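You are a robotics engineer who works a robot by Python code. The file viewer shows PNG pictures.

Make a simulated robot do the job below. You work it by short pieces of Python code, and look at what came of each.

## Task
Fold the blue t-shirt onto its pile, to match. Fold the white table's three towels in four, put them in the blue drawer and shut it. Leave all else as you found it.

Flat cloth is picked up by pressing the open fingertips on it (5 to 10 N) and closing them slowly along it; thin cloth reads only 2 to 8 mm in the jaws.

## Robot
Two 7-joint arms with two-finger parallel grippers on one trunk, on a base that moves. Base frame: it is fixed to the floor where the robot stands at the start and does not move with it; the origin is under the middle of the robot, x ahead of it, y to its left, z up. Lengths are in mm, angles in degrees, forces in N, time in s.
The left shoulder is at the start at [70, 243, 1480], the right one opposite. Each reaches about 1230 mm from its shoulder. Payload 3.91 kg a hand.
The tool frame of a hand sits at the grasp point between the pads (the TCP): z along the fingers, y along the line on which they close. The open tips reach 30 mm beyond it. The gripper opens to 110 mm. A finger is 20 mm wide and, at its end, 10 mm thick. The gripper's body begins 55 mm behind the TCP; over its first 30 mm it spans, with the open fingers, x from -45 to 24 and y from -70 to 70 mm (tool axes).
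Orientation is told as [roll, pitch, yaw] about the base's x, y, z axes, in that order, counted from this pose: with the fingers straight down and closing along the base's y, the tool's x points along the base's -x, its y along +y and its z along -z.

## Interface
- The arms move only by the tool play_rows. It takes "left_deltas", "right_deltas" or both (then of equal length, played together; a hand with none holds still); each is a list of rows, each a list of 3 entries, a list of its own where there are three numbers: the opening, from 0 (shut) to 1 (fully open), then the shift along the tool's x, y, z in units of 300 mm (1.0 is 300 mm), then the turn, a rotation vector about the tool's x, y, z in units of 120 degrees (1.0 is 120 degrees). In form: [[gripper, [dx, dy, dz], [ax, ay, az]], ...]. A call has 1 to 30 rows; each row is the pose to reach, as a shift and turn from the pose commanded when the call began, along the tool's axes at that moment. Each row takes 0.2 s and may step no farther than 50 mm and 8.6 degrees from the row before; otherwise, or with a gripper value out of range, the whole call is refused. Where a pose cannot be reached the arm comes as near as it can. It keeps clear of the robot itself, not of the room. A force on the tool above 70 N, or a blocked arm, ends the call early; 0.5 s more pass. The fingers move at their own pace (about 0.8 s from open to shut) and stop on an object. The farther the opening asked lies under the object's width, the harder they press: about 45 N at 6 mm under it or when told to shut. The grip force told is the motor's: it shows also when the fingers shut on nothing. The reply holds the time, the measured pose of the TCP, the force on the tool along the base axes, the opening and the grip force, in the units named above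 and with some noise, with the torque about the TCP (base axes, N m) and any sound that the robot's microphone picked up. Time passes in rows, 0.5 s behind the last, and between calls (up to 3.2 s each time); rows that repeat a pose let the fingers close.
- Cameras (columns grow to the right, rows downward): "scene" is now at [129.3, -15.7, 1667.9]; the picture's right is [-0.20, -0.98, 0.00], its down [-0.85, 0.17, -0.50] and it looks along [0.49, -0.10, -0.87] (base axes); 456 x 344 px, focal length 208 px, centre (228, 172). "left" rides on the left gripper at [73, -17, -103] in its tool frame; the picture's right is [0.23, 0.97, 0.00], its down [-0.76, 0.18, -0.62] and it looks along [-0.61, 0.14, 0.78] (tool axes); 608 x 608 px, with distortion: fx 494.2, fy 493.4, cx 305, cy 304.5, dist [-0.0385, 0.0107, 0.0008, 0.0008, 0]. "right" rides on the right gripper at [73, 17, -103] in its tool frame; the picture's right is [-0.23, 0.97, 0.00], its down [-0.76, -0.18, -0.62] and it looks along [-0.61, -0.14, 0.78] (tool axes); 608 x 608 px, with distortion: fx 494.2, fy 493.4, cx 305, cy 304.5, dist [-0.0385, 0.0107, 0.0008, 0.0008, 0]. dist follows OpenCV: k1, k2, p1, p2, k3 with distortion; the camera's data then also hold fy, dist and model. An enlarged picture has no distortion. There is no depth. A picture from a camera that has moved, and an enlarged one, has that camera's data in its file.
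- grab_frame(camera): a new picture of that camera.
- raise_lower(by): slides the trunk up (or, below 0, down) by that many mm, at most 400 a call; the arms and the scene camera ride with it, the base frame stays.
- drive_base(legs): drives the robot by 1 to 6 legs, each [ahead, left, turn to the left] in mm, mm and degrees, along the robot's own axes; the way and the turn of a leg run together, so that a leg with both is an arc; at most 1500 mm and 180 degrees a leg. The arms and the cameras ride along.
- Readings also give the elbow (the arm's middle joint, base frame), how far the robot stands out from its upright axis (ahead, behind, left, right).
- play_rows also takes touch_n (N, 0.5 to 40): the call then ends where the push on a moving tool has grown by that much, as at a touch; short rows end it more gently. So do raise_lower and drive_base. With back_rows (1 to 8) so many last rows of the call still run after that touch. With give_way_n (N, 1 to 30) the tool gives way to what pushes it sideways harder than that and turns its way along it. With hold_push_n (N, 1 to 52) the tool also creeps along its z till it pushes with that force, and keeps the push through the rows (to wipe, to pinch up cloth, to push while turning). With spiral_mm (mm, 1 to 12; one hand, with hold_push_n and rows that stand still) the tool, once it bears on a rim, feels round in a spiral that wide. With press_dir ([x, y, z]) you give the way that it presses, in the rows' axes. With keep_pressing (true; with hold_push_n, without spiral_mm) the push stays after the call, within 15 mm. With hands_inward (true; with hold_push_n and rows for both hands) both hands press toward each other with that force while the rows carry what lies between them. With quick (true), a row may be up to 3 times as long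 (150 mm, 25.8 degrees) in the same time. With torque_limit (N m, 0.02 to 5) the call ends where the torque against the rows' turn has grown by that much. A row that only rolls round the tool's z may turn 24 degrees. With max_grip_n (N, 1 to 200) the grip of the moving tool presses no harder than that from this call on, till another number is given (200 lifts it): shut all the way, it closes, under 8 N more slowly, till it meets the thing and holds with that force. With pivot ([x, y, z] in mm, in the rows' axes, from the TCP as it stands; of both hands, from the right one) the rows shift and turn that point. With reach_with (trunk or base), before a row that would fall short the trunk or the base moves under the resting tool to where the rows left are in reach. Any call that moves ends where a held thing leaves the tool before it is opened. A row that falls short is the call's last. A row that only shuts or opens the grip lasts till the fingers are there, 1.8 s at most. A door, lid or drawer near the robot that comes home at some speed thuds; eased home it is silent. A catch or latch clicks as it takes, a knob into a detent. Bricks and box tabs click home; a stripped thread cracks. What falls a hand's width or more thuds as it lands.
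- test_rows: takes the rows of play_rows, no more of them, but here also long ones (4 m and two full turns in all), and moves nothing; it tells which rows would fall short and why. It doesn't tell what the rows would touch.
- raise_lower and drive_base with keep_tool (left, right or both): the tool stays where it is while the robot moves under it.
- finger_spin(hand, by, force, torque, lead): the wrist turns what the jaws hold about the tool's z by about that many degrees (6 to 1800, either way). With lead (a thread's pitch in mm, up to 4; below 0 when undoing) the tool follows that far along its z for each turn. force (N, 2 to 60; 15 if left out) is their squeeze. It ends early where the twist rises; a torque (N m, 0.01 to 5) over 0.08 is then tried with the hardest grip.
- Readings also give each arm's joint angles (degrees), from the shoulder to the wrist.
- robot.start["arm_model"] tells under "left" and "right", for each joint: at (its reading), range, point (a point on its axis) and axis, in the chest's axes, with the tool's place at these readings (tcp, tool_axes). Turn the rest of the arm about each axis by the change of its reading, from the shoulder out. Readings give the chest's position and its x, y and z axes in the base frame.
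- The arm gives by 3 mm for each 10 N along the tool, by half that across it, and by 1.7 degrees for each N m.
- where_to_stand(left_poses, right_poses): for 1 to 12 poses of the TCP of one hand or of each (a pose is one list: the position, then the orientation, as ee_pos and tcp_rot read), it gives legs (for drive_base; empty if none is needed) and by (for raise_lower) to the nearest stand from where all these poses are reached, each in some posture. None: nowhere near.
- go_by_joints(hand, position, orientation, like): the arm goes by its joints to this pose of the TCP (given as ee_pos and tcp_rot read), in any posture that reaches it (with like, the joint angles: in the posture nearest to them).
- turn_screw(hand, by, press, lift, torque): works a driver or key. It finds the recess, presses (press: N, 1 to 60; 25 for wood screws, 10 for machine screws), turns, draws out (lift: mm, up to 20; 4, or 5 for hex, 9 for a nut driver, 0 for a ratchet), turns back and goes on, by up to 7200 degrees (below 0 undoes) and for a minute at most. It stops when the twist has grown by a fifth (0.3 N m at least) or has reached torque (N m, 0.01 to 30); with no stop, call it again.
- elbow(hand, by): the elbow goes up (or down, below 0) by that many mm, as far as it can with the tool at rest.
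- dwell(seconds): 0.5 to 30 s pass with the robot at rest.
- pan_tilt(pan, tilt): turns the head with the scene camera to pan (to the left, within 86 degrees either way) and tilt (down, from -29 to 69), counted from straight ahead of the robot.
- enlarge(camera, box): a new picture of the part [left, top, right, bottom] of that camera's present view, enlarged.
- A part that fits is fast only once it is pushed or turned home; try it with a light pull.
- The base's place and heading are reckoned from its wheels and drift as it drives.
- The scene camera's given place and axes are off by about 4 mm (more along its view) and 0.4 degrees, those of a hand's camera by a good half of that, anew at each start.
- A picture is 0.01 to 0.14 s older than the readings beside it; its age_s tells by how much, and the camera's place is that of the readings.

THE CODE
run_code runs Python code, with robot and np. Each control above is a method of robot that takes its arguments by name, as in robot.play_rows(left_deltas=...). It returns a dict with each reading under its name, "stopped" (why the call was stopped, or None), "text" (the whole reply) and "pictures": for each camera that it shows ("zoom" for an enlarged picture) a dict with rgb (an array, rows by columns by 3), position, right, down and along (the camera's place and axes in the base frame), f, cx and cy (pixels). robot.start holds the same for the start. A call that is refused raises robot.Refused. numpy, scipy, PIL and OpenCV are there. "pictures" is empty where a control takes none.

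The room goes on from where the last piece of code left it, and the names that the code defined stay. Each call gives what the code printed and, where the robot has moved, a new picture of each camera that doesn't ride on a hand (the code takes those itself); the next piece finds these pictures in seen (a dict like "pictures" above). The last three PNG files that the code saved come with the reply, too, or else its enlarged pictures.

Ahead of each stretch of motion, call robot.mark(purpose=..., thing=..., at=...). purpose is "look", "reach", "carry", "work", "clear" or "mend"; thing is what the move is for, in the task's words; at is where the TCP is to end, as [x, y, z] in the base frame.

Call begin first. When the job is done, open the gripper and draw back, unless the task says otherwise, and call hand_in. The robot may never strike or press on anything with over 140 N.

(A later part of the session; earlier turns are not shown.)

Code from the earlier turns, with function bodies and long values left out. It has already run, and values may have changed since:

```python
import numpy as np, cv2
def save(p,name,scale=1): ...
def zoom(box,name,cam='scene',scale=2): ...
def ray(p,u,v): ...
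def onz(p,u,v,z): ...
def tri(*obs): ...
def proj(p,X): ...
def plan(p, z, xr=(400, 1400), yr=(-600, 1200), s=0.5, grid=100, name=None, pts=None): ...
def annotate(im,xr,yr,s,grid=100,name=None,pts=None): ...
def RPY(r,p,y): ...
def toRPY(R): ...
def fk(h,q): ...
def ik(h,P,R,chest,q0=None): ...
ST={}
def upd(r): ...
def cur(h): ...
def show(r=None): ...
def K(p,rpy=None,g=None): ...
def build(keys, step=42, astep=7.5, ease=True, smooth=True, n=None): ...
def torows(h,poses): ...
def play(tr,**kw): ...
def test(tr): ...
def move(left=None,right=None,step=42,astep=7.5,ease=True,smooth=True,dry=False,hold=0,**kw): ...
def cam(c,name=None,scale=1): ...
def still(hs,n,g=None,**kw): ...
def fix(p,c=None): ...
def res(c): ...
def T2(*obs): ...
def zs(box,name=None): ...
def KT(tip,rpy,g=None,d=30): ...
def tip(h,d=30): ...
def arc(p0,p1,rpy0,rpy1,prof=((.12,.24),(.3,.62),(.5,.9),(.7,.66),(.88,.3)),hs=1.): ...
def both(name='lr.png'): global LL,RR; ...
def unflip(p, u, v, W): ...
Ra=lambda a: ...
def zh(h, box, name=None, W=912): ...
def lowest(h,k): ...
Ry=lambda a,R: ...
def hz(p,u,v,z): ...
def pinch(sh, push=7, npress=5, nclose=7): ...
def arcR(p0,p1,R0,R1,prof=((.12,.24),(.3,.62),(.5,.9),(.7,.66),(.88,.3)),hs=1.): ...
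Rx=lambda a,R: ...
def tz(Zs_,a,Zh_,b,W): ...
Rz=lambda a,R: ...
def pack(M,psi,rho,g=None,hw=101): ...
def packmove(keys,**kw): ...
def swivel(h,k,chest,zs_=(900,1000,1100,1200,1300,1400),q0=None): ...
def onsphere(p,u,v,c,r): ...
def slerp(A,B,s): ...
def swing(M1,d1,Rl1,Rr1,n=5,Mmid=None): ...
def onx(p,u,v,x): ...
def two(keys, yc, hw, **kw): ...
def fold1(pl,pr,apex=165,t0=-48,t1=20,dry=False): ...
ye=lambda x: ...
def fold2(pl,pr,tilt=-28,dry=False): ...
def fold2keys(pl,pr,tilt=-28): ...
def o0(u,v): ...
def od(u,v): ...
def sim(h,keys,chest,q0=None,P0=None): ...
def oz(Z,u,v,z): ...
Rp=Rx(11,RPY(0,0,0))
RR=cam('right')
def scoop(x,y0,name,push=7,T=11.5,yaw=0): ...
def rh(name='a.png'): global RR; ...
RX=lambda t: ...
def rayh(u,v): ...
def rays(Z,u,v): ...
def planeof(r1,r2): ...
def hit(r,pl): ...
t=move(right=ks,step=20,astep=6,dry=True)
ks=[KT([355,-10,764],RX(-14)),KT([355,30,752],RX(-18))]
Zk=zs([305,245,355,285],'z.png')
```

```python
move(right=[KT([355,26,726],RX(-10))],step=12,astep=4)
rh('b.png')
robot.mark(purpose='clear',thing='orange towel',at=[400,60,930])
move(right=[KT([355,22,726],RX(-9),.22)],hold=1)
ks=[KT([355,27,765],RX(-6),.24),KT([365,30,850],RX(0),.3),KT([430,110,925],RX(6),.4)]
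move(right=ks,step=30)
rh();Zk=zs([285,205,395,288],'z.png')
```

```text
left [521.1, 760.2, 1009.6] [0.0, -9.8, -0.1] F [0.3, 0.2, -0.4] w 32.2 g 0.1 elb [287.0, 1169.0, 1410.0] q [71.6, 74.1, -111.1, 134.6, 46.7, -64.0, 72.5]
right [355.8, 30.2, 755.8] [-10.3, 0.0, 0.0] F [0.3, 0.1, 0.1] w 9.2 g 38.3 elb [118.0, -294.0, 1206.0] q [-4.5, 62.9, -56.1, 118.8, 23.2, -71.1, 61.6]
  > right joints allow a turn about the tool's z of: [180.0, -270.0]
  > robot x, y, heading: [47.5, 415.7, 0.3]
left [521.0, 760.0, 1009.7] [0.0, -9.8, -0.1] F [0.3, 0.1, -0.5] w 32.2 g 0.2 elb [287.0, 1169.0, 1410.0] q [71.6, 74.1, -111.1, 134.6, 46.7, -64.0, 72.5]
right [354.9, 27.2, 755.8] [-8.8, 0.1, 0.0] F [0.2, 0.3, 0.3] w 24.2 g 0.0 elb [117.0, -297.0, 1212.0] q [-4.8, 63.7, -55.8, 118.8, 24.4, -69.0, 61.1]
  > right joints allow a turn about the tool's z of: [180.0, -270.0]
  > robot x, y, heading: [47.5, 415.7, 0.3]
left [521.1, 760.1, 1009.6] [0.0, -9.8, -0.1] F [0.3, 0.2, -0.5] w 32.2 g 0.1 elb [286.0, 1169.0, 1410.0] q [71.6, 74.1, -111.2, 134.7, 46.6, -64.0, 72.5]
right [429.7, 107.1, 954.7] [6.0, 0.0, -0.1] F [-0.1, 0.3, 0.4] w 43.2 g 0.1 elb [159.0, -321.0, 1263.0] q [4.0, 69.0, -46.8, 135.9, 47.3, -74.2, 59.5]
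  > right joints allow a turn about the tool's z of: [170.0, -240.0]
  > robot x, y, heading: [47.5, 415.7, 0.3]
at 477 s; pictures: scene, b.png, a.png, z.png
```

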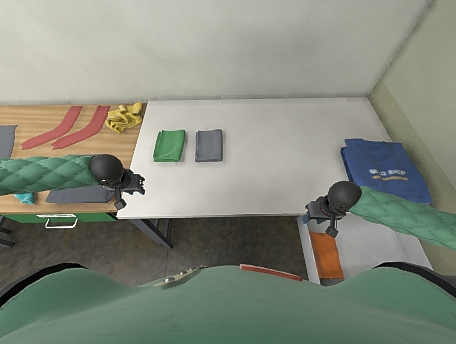

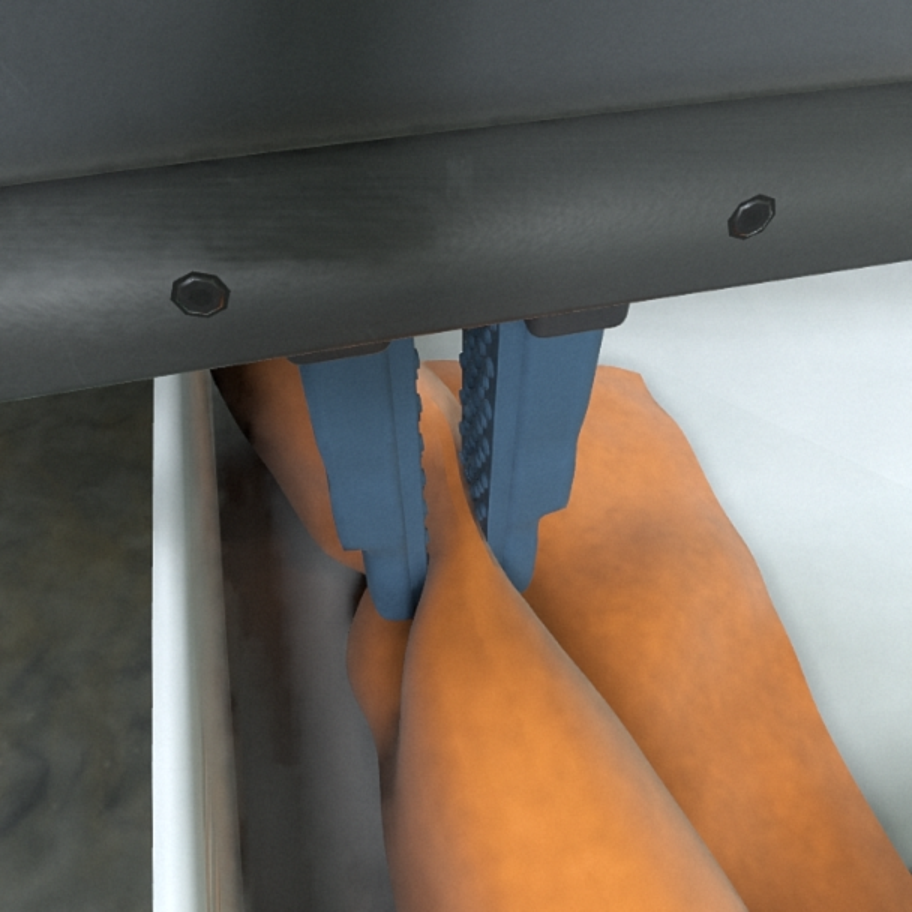

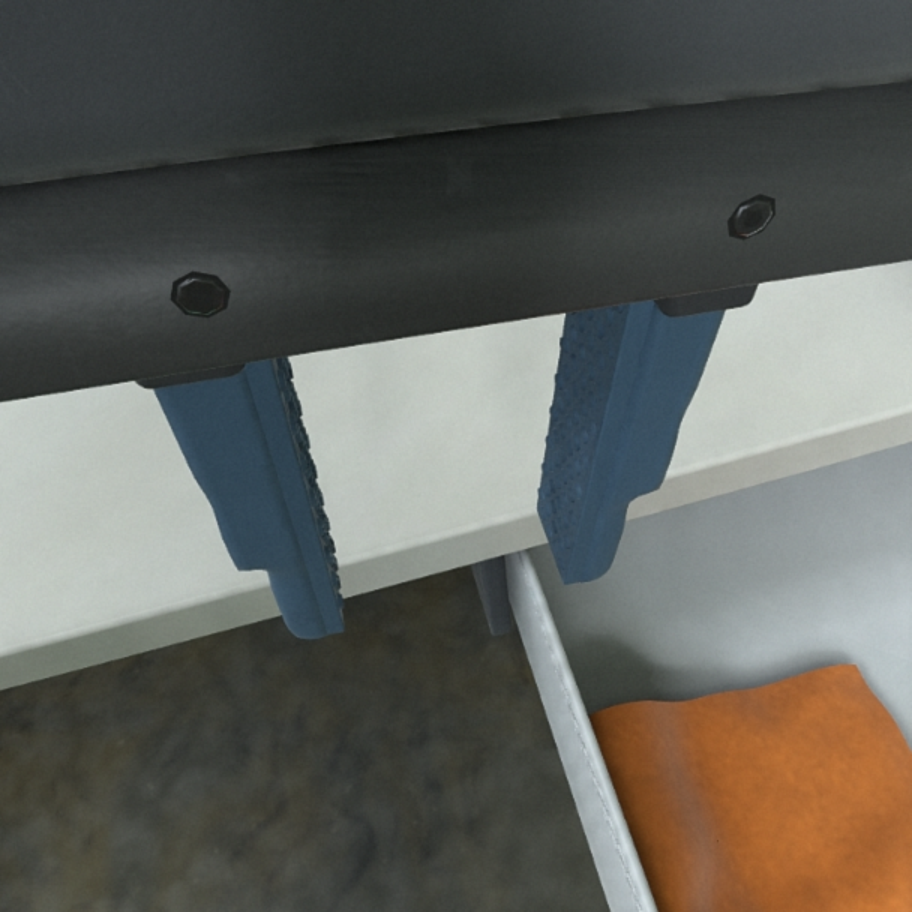

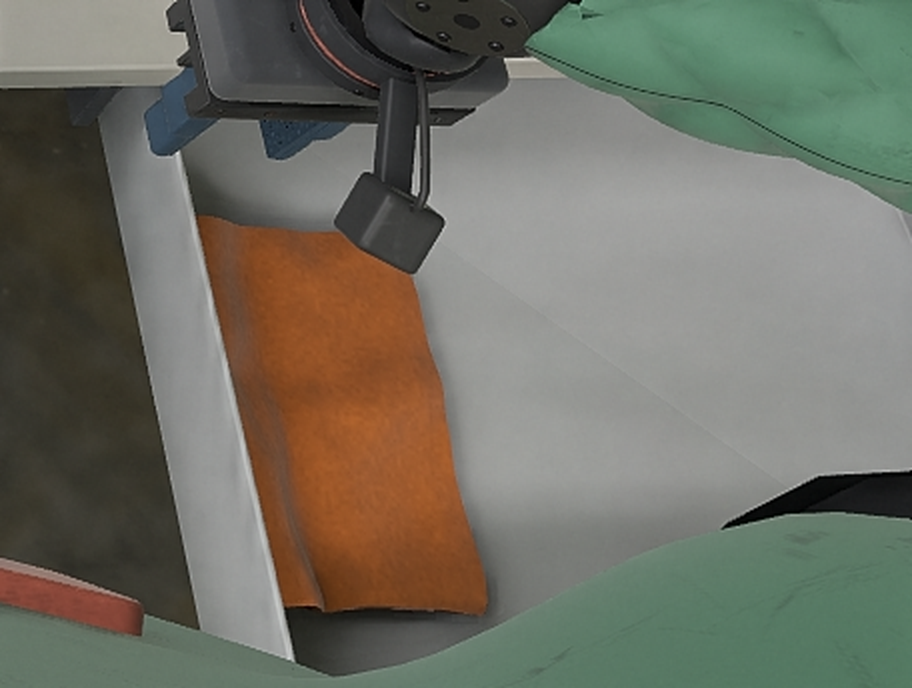

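```python
Zh1=zh('right',[380,400,608,608],'a.png')
Zk2=zs([305,228,365,285],'z.png')
print([oz(Zk,u,v,z) for u,v,z in ((485,612,682),(325,608,690),(415,280,682),(215,216,715))])
print(tri((Zk,215/2,216/2),unflip(RR,615,703,912)),hz(RR,855/1.5,665/1.5,682))
```

```text
[array([263. , -72.8, 682. ]), array([264.2,  12.5, 690. ]), array([431.3, -82.8, 682. ]), array([458.1,  36. , 715. ])]
(array([438.6,  61.4, 779.4]), [0.4, 0.4]) [452.3 -78.9 682. ]
at 477 s; pictures: a.png, z.png
```

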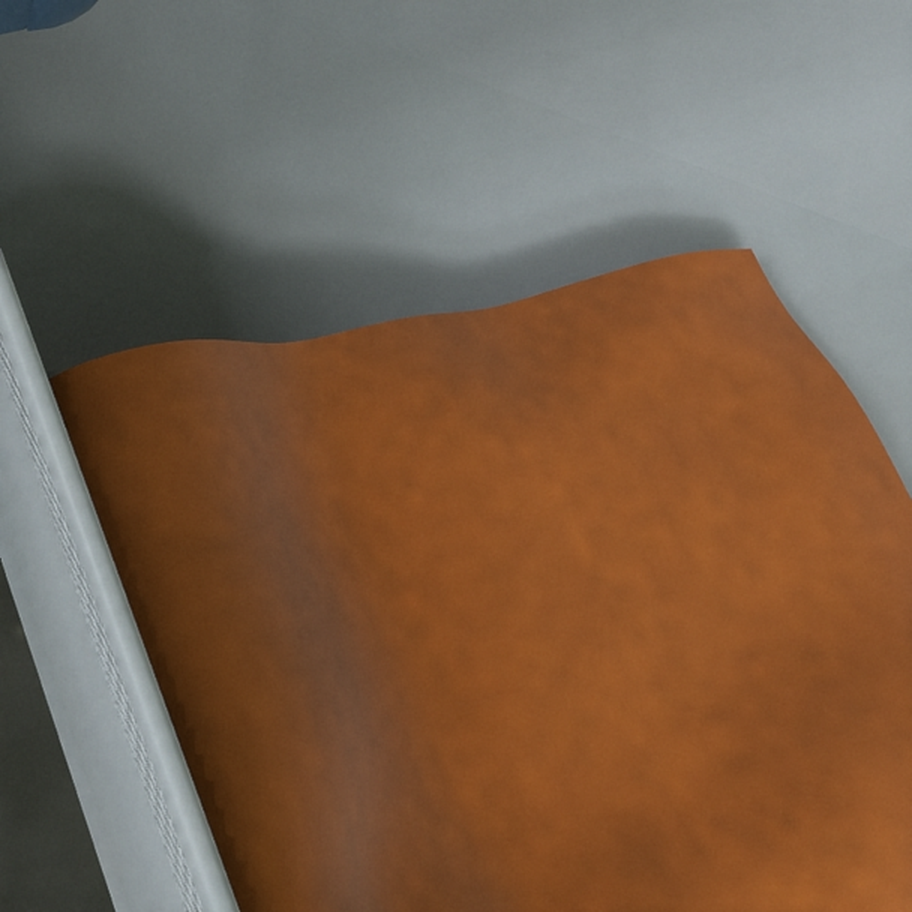

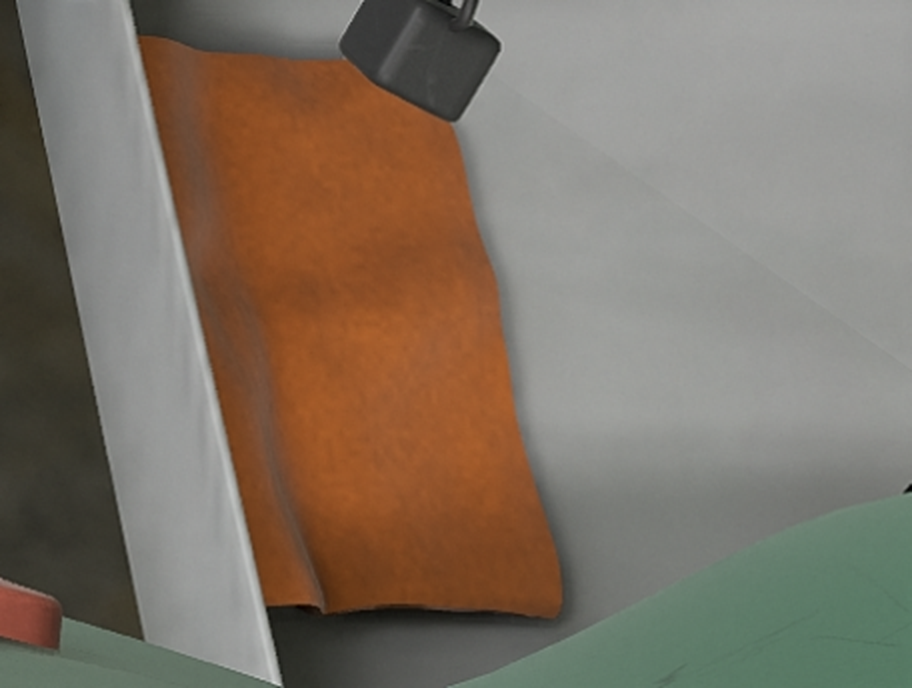

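```python
robot.mark(purpose='reach',thing='grey towel',at=[868,465,915])
ks=[KT([700,340,935],RX(9),.46),KT([868,470,885],Rp,.48)]
t=move(right=ks,dry=True)
if 'every row' in t['text']: move(right=ks)
rh();Zk2=zs([300,212,380,285],'z.png')
```

```text
15 rows: every row is in reach
left [521.2, 760.9, 1009.5] [0.0, -9.8, -0.1] F [0.2, 0.4, -0.5] w 32.2 g 0.1 elb [286.0, 1169.0, 1410.0] q [71.6, 74.1, -111.1, 135.4, 46.2, -64.6, 73.1]
right [868.4, 464.0, 915.2] [10.6, -0.2, 0.2] F [0.1, -0.1, 0.2] w 52.3 g 0.1 elb [494.0, 81.0, 1100.0] q [42.4, 13.0, -54.7, 76.2, 47.5, -86.0, 45.8]
  > right joints allow a turn about the tool's z of: [150.0, -230.0]
  > robot x, y, heading: [47.5, 415.7, 0.3]
at 481 s; pictures: scene, a.png, z.png
```

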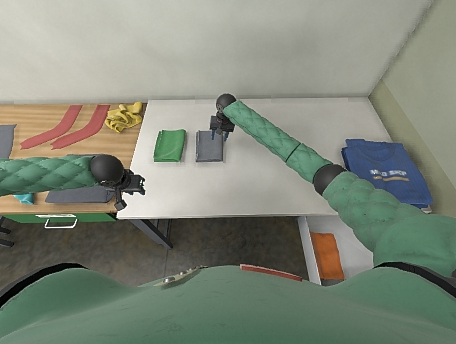

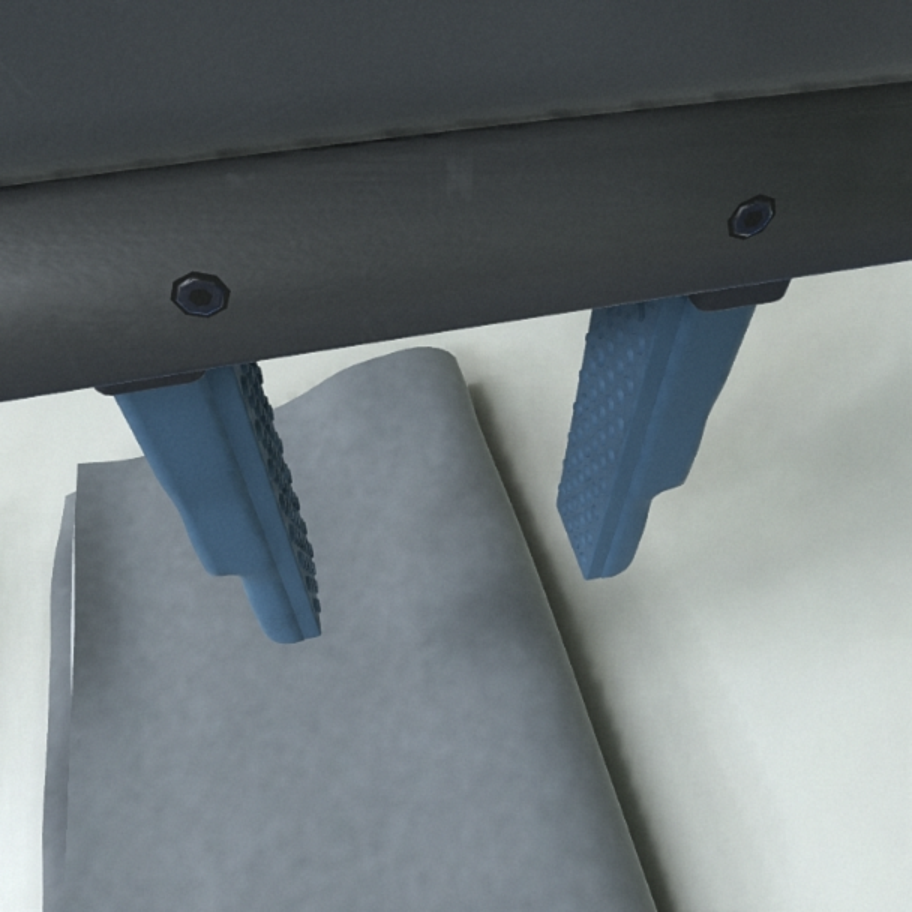

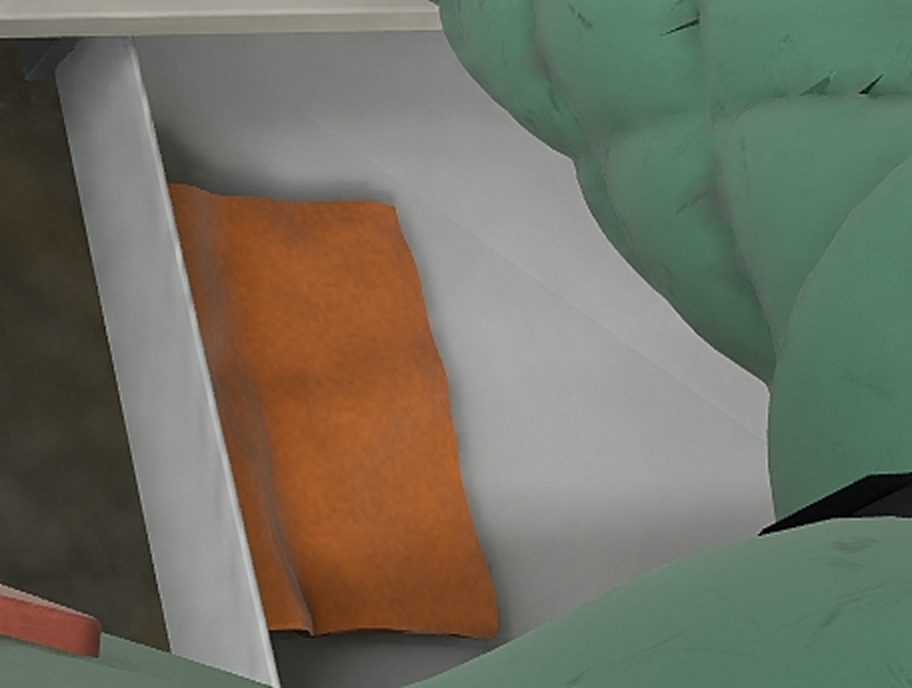

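```python
E=[hz(RR,u/1.5,v/1.5,838) for u,v in ((463,375),(535,565),(590,720),(655,905))];print(E)
y0=np.interp(868,[e[0] for e in E[::-1]],[e[1] for e in E[::-1]]);print(y0)
scoop(868,y0,'grey towel')
rh()
```

```text
[array([964.7, 452.8, 838. ]), array([889.3, 450.5, 838. ]), array([845.8, 450. , 838. ]), array([806.1, 449.6, 838. ])]
450.2551724137931
left [521.0, 761.1, 1009.5] [-0.1, -9.8, -0.1] F [0.2, 0.3, -0.3] w 32.2 g 0.0 elb [286.0, 1169.0, 1410.0] q [71.5, 74.1, -111.2, 135.3, 46.2, -64.5, 73.1]
right [867.8, 462.3, 860.6] [10.9, 0.0, -0.1] F [-0.3, 0.5, 1.1] w 52.3 g 0.4 elb [486.0, 91.0, 1090.0] q [41.0, 12.0, -55.8, 71.0, 46.8, -81.1, 43.7]
  > right joints allow a turn about the tool's z of: [150.0, -220.0]
  > robot x, y, heading: [47.5, 415.7, 0.3]
left [521.1, 761.2, 1009.4] [-0.1, -9.8, -0.1] F [0.1, 0.3, -0.3] w 32.2 g 0.0 elb [286.0, 1169.0, 1410.0] q [71.6, 74.1, -111.2, 135.1, 46.3, -64.4, 73.0]
right [868.3, 474.3, 856.2] [27.1, -0.2, -0.1] F [0.9, -1.3, 5.6] w 13.9 g 44.7 elb [458.0, 88.0, 1067.0] q [36.8, 12.1, -49.0, 70.6, 55.8, -72.4, 35.3]
  > right joints allow a turn about the tool's z of: [150.0, -210.0]
  > robot x, y, heading: [47.5, 415.7, 0.3]
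[868.4170748  487.9661637  829.49377857]
at 485 s; pictures: scene, a.png
```

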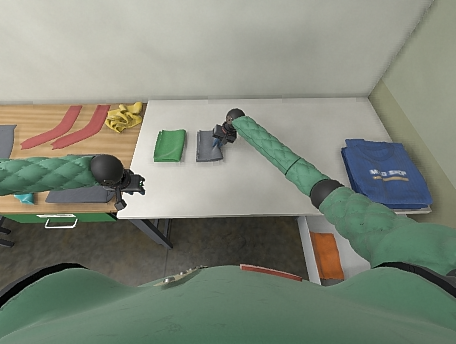

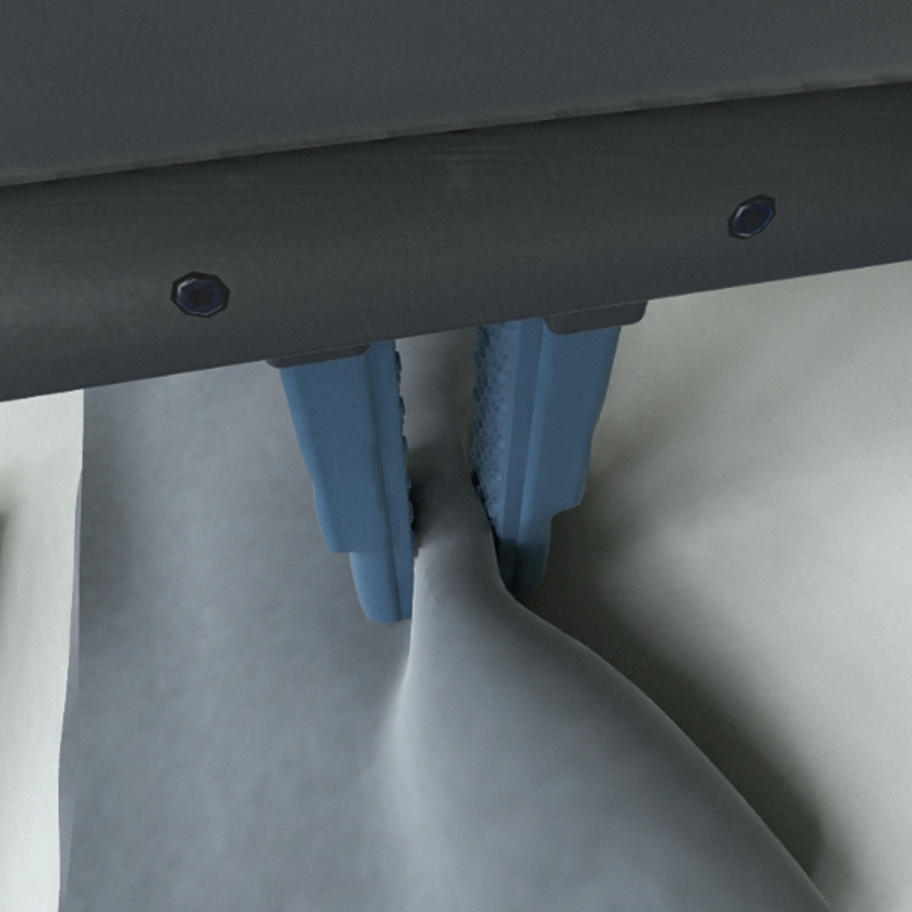

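```python
robot.mark(purpose='carry',thing='grey towel',at=[355,-325,865])
ks=[KT([866,494,880],RX(18)),KT([845,485,965],RX(8)),KT([740,370,1008],RX(3)),KT([520,80,1005],RX(3)),KT([368,-190,945],RX(3)),KT([355,-322,835],RX(3))]
t=move(right=ks,step=36,dry=True)
if 'every row' in t['text']: move(right=ks,step=36)
print(ST['stands out'])
rh();Zk=zs([320,195,456,298],'z.png')
```

```text
34 rows: every row is in reach
left [521.0, 758.8, 1010.1] [0.1, -9.8, -0.1] F [0.0, 0.5, -0.6] w 32.2 g 0.1 elb [286.0, 1170.0, 1410.0] q [71.6, 74.1, -111.2, 134.6, 46.7, -63.9, 72.4]
right [353.0, -324.0, 866.5] [2.9, 0.3, -0.2] F [0.1, 0.1, -0.2] w 13.5 g 43.2 elb [137.0, -367.0, 1512.0] q [-2.3, 96.9, -62.1, 104.4, 82.3, -25.4, 13.6]
  > right joints allow a turn about the tool's z of: [160.0, -180.0]
  > robot x, y, heading: [47.5, 415.7, 0.3]
[510.0, 270.0, 840.0, 860.0]
at 495 s; pictures: scene, a.png, z.png
```

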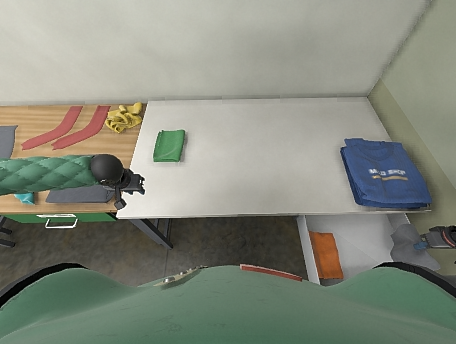

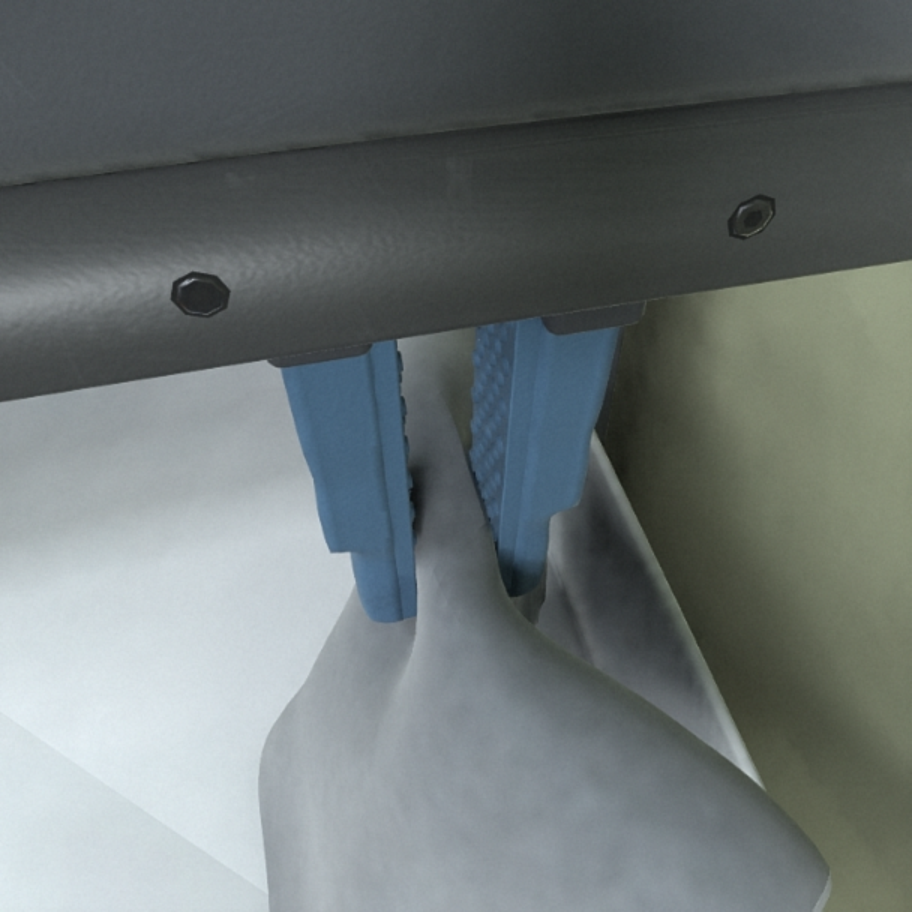

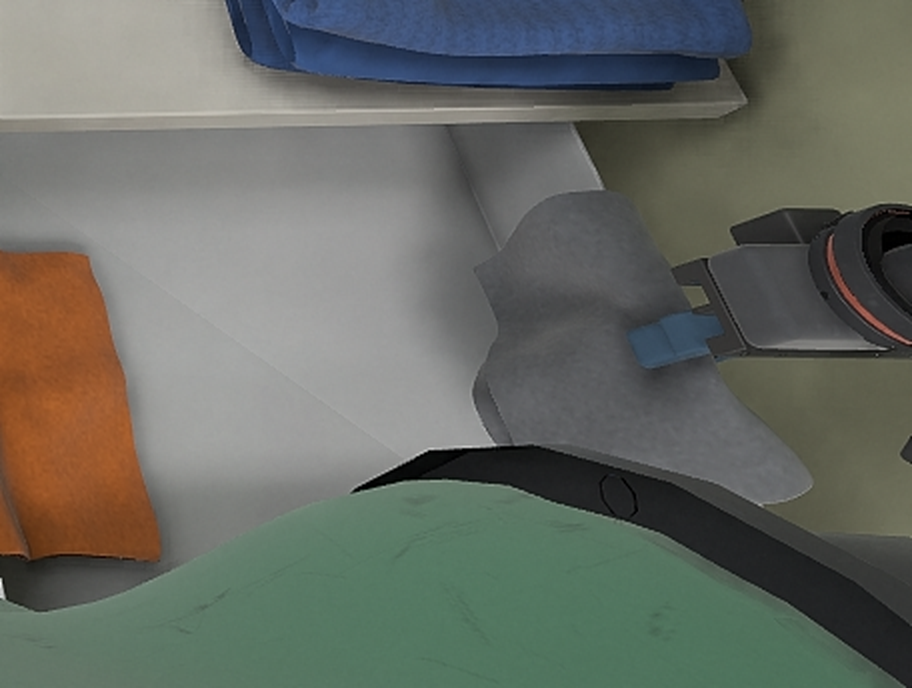

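```python
robot.mark(purpose='carry',thing='grey towel',at=[355,-100,730])
ks=[KT([355,-300,798],RX(0)),KT([355,-245,775],RX(-8)),KT([355,-165,764],RX(-22)),KT([355,-125,745],RX(-32))]
t=move(right=ks,step=20,astep=6,dry=True)
if 'every row' in t['text']: move(right=ks,step=20,astep=6)
rh();Zk=zs([300,205,410,288],'z.png')
```

```text
14 rows: every row is in reach
left [521.0, 759.7, 1009.8] [0.0, -9.8, -0.1] F [0.1, 0.6, -0.5] w 32.2 g 0.1 elb [286.0, 1169.0, 1410.0] q [71.6, 74.1, -111.1, 134.6, 46.7, -64.0, 72.5]
right [356.0, -108.4, 770.5] [-32.0, -0.1, 0.0] F [0.3, 0.6, 0.5] w 12.3 g 37.1 elb [134.0, -321.0, 1257.9] q [-0.6, 69.3, -61.8, 115.2, 16.1, -81.4, 65.1]
  > right joints allow a turn about the tool's z of: [190.0, -250.0]
  > robot x, y, heading: [47.5, 415.8, 0.3]
at 498 s; pictures: scene, a.png, z.png
```

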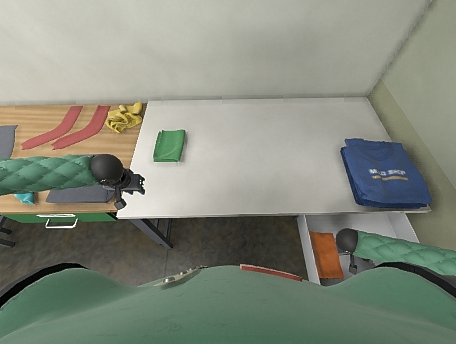

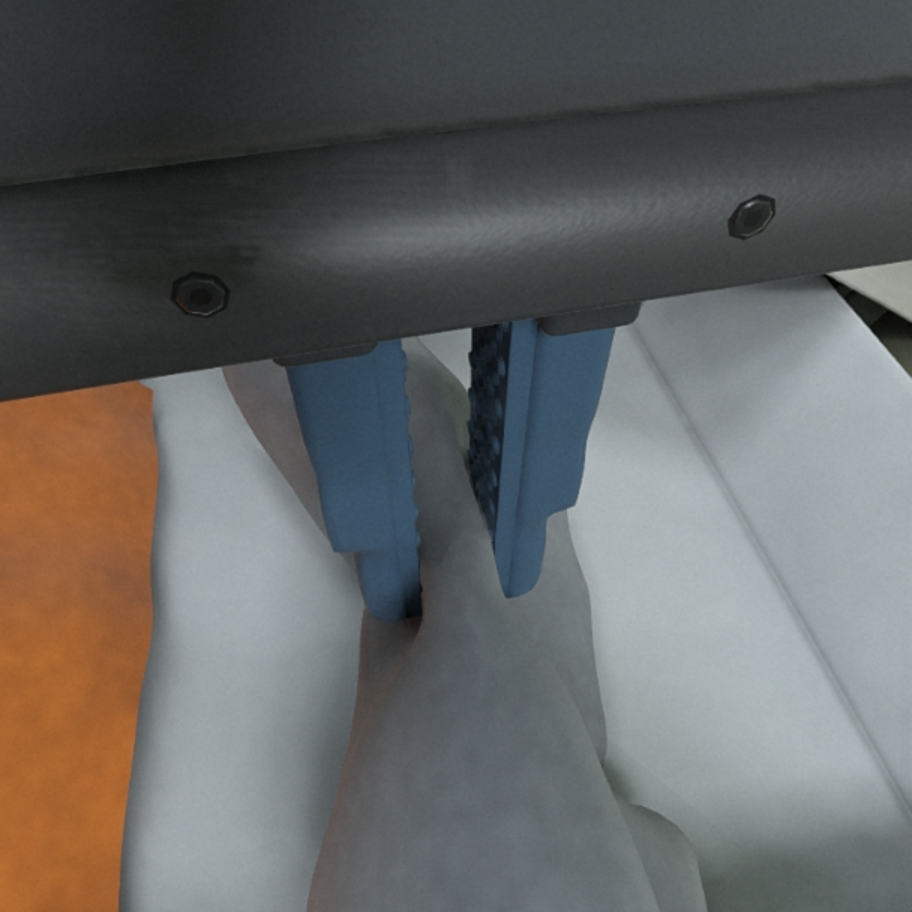

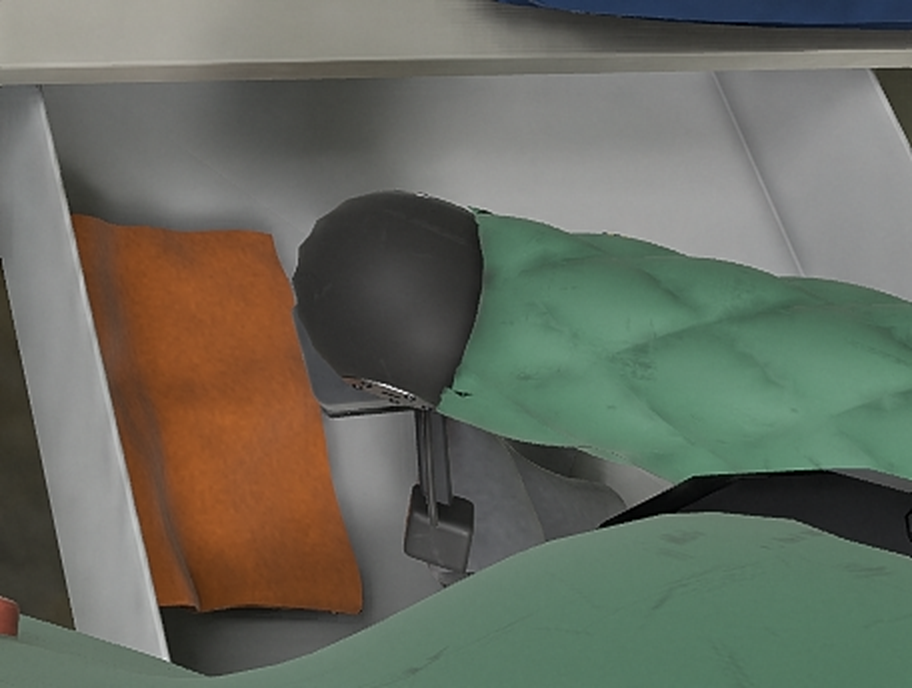

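```python
print([hz(RR,u/1.5,v/1.5,z) for u,v,z in((567,512,685),(590,620,690),(605,765,700),(620,800,682),(697,870,682),(155,600,684),(122,900,684))])
Zh1=zh('right',[300,380,528,608],'a.png')
Zk2=zs([345,240,395,280],'z.png')
```

```text
[array([ 432.9, -237.4,  685. ]), array([ 381.2, -221.5,  690. ]), array([ 329.7, -194.6,  700. ]), array([ 325.1, -214.6,  682. ]), array([ 303.3, -236. ,  682. ]), array([380.5, -81.2, 684. ]), array([315.7, -75.8, 684. ])]
at 498 s; pictures: a.png, z.png
```

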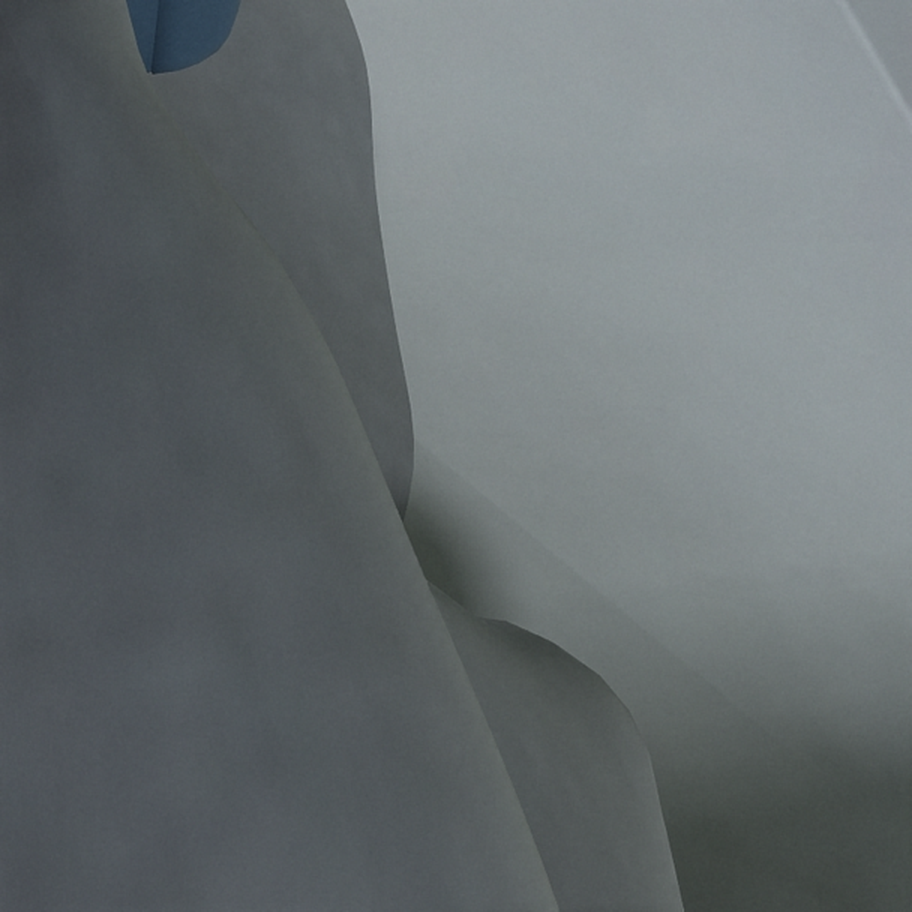

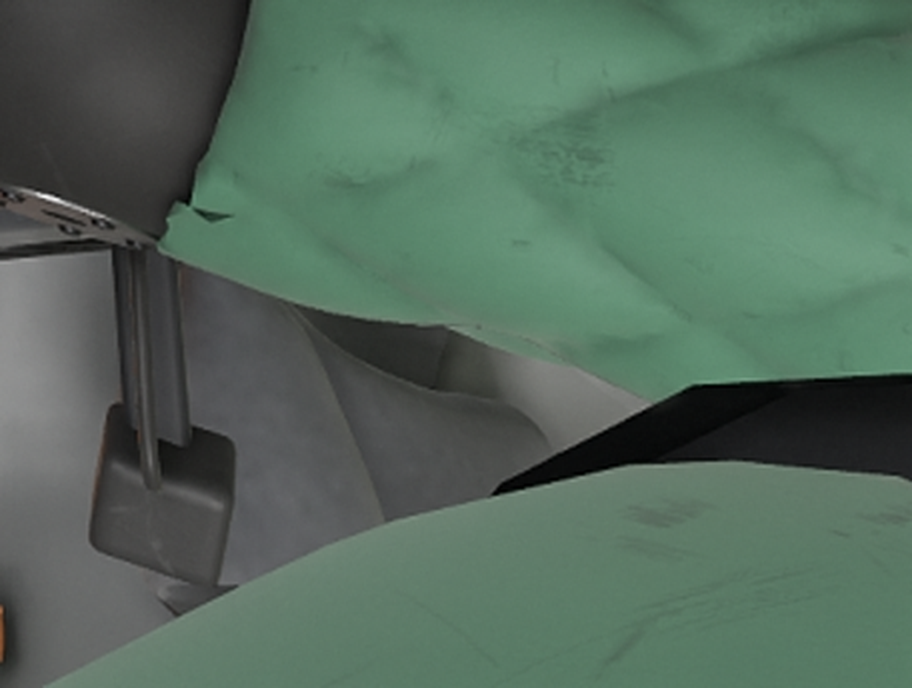

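```python
move(right=[KT([355,-98,732],RX(-35)),KT([355,-95,708],RX(-33))],step=14,astep=4)
rh('b.png')
robot.mark(purpose='clear',thing='grey towel',at=[430,60,955])
move(right=[KT([355,-95,709],RX(-33),.26)],hold=1)
ks=[KT([355,-72,745],RX(-28),.28),KT([365,-40,850],RX(-12),.34),KT([440,70,930],RX(4),.42)]
move(right=ks,step=32)
rh();Zk=zs([300,205,420,295],'z.png')
```

```text
left [521.0, 759.9, 1009.7] [0.0, -9.8, -0.1] F [0.1, 0.5, -0.6] w 32.2 g 0.0 elb [287.0, 1169.0, 1410.0] q [71.6, 74.0, -111.2, 134.6, 46.7, -64.0, 72.5]
right [355.3, -78.4, 732.3] [-33.3, -0.2, 0.1] F [-0.1, 0.9, 0.7] w 12.2 g 37.2 elb [138.0, -297.0, 1212.0] q [0.7, 63.8, -64.1, 111.3, 13.0, -83.7, 65.7]
  > right joints allow a turn about the tool's z of: [180.0, -270.0]
  > robot x, y, heading: [47.5, 415.7, 0.3]
left [520.9, 759.8, 1009.8] [0.0, -9.8, -0.1] F [0.1, 0.4, -0.6] w 32.2 g 0.0 elb [287.0, 1169.0, 1410.0] q [71.6, 74.0, -111.2, 134.6, 46.7, -64.0, 72.5]
right [354.3, -79.0, 734.1] [-32.7, -0.1, 0.1] F [0.3, 0.5, 0.4] w 28.2 g 0.2 elb [137.0, -298.0, 1215.0] q [0.5, 64.1, -64.0, 111.7, 13.4, -83.1, 65.6]
  > right joints allow a turn about the tool's z of: [180.0, -270.0]
  > robot x, y, heading: [47.5, 415.7, 0.3]
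left [520.7, 759.8, 1009.9] [0.0, -9.8, -0.1] F [0.2, 0.4, -0.6] w 32.2 g 0.0 elb [286.0, 1169.0, 1411.0] q [71.5, 74.1, -111.2, 134.7, 46.6, -64.0, 72.6]
right [441.6, 67.8, 960.3] [3.7, 0.3, -0.3] F [0.2, 0.3, 0.2] w 47.2 g 0.0 elb [171.0, -338.0, 1310.0] q [9.8, 74.0, -52.0, 134.5, 50.1, -71.3, 59.0]
  > right joints allow a turn about the tool's z of: [170.0, -230.0]
  > robot x, y, heading: [47.5, 415.7, 0.3]
at 503 s; pictures: scene, b.png, a.png, z.png
```

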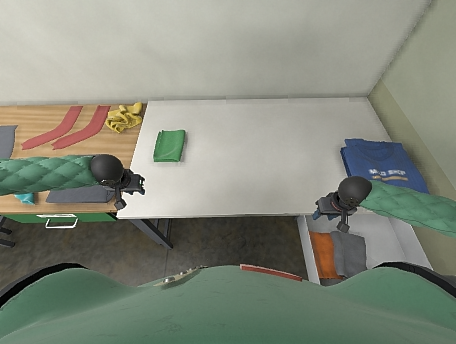

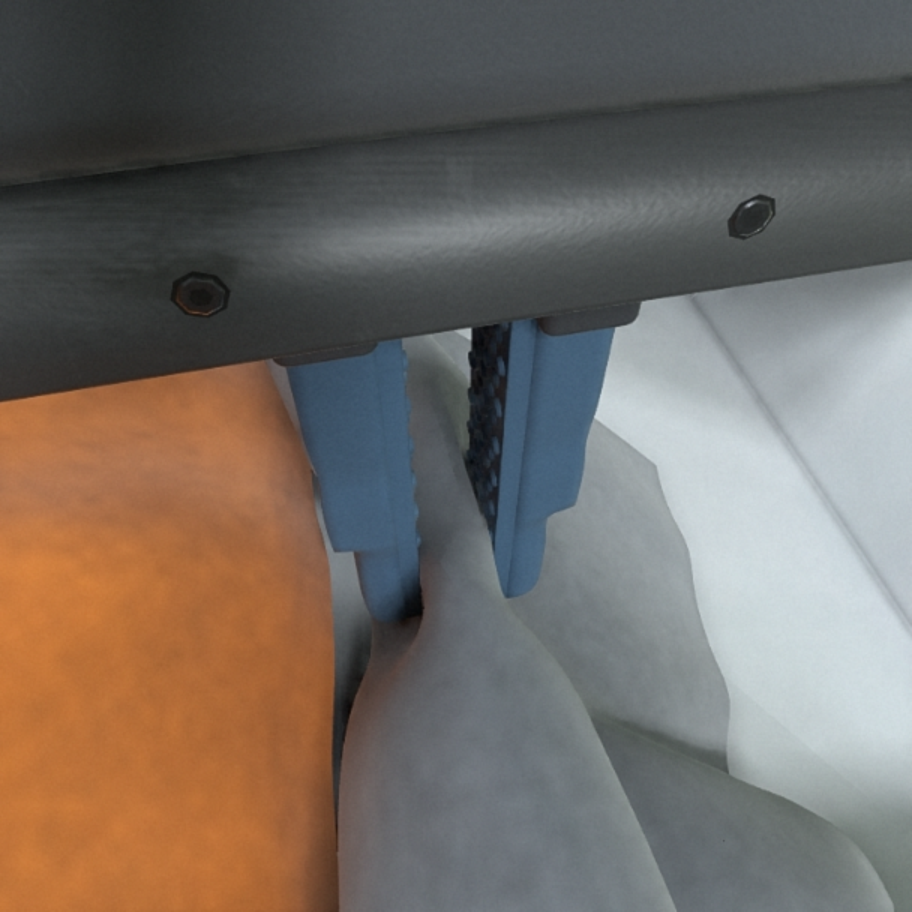

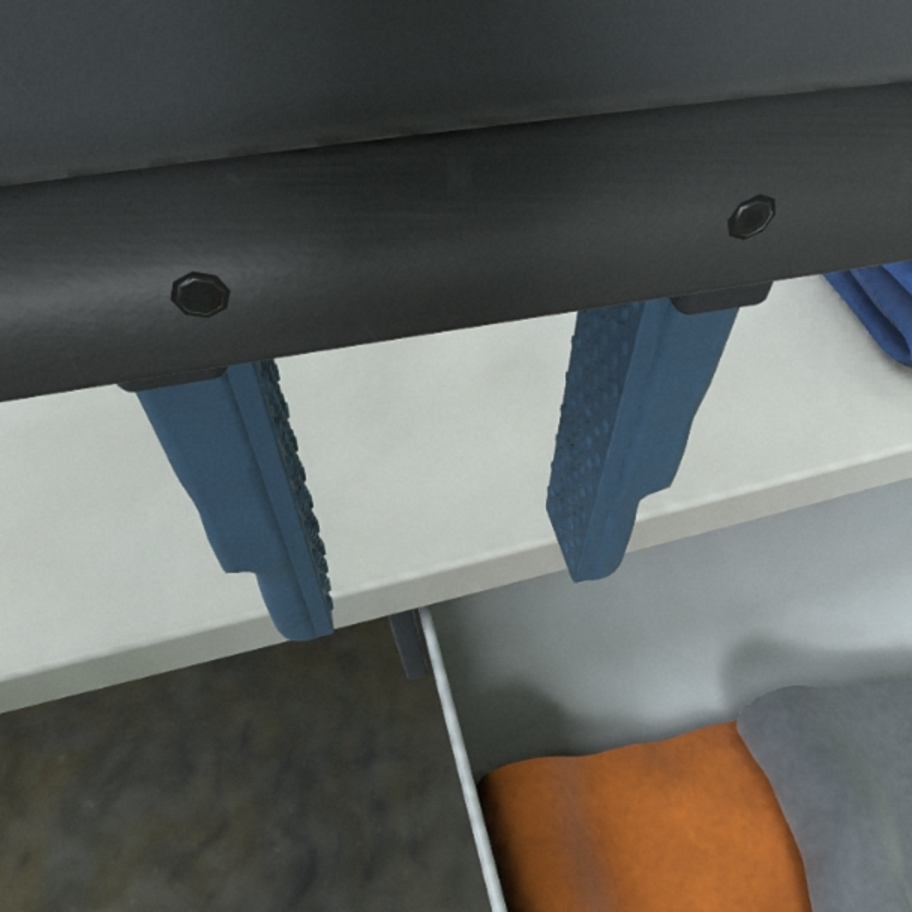

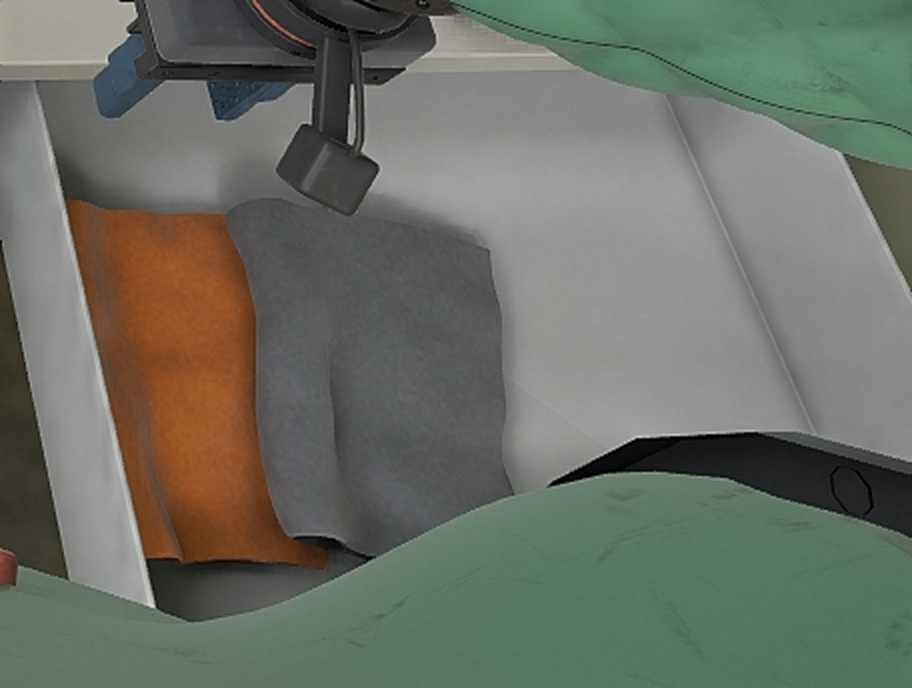

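```python
print([oz(Zk,u,v,z) for u,v,z in ((490,250,684),(503,380,684),(514,494,684),(227,212,705),(258,400,705),(290,537,705))])
robot.mark(purpose='reach',thing='green towel',at=[868,665,915])
ks=[KT([720,440,940],RX(9),.46),KT([868,672,885],Rp,.48)]
t=move(right=ks,dry=True)
if 'every row' in t['text']: move(right=ks)
rh();Zk2=zs([305,212,400,285],'z.png')
```

```text
[array([ 436.1, -221.9,  684. ]), array([ 360., -203.,  684.]), array([ 298.3, -187.5,  684. ]), array([453.7, -55.1, 705. ]), array([345.2, -44.8, 705. ]), array([273.9, -43.2, 705. ])]
19 rows: every row is in reach
left [520.9, 760.2, 1009.9] [0.0, -9.8, -0.1] F [0.4, 0.1, -0.7] w 32.2 g 0.1 elb [288.0, 1169.0, 1409.0] q [71.6, 73.9, -111.1, 135.5, 46.1, -64.8, 73.4]
right [867.0, 667.4, 917.1] [10.9, 0.1, 0.3] F [0.1, 0.1, 0.1] w 53.2 g 0.0 elb [530.0, 249.0, 1136.0] q [48.2, -4.5, -60.5, 59.0, 45.2, -81.7, 50.9]
  > right joints allow a turn about the tool's z of: [130.0, -230.0]
  > robot x, y, heading: [47.5, 415.7, 0.3]
at 508 s; pictures: scene, a.png, z.png
```

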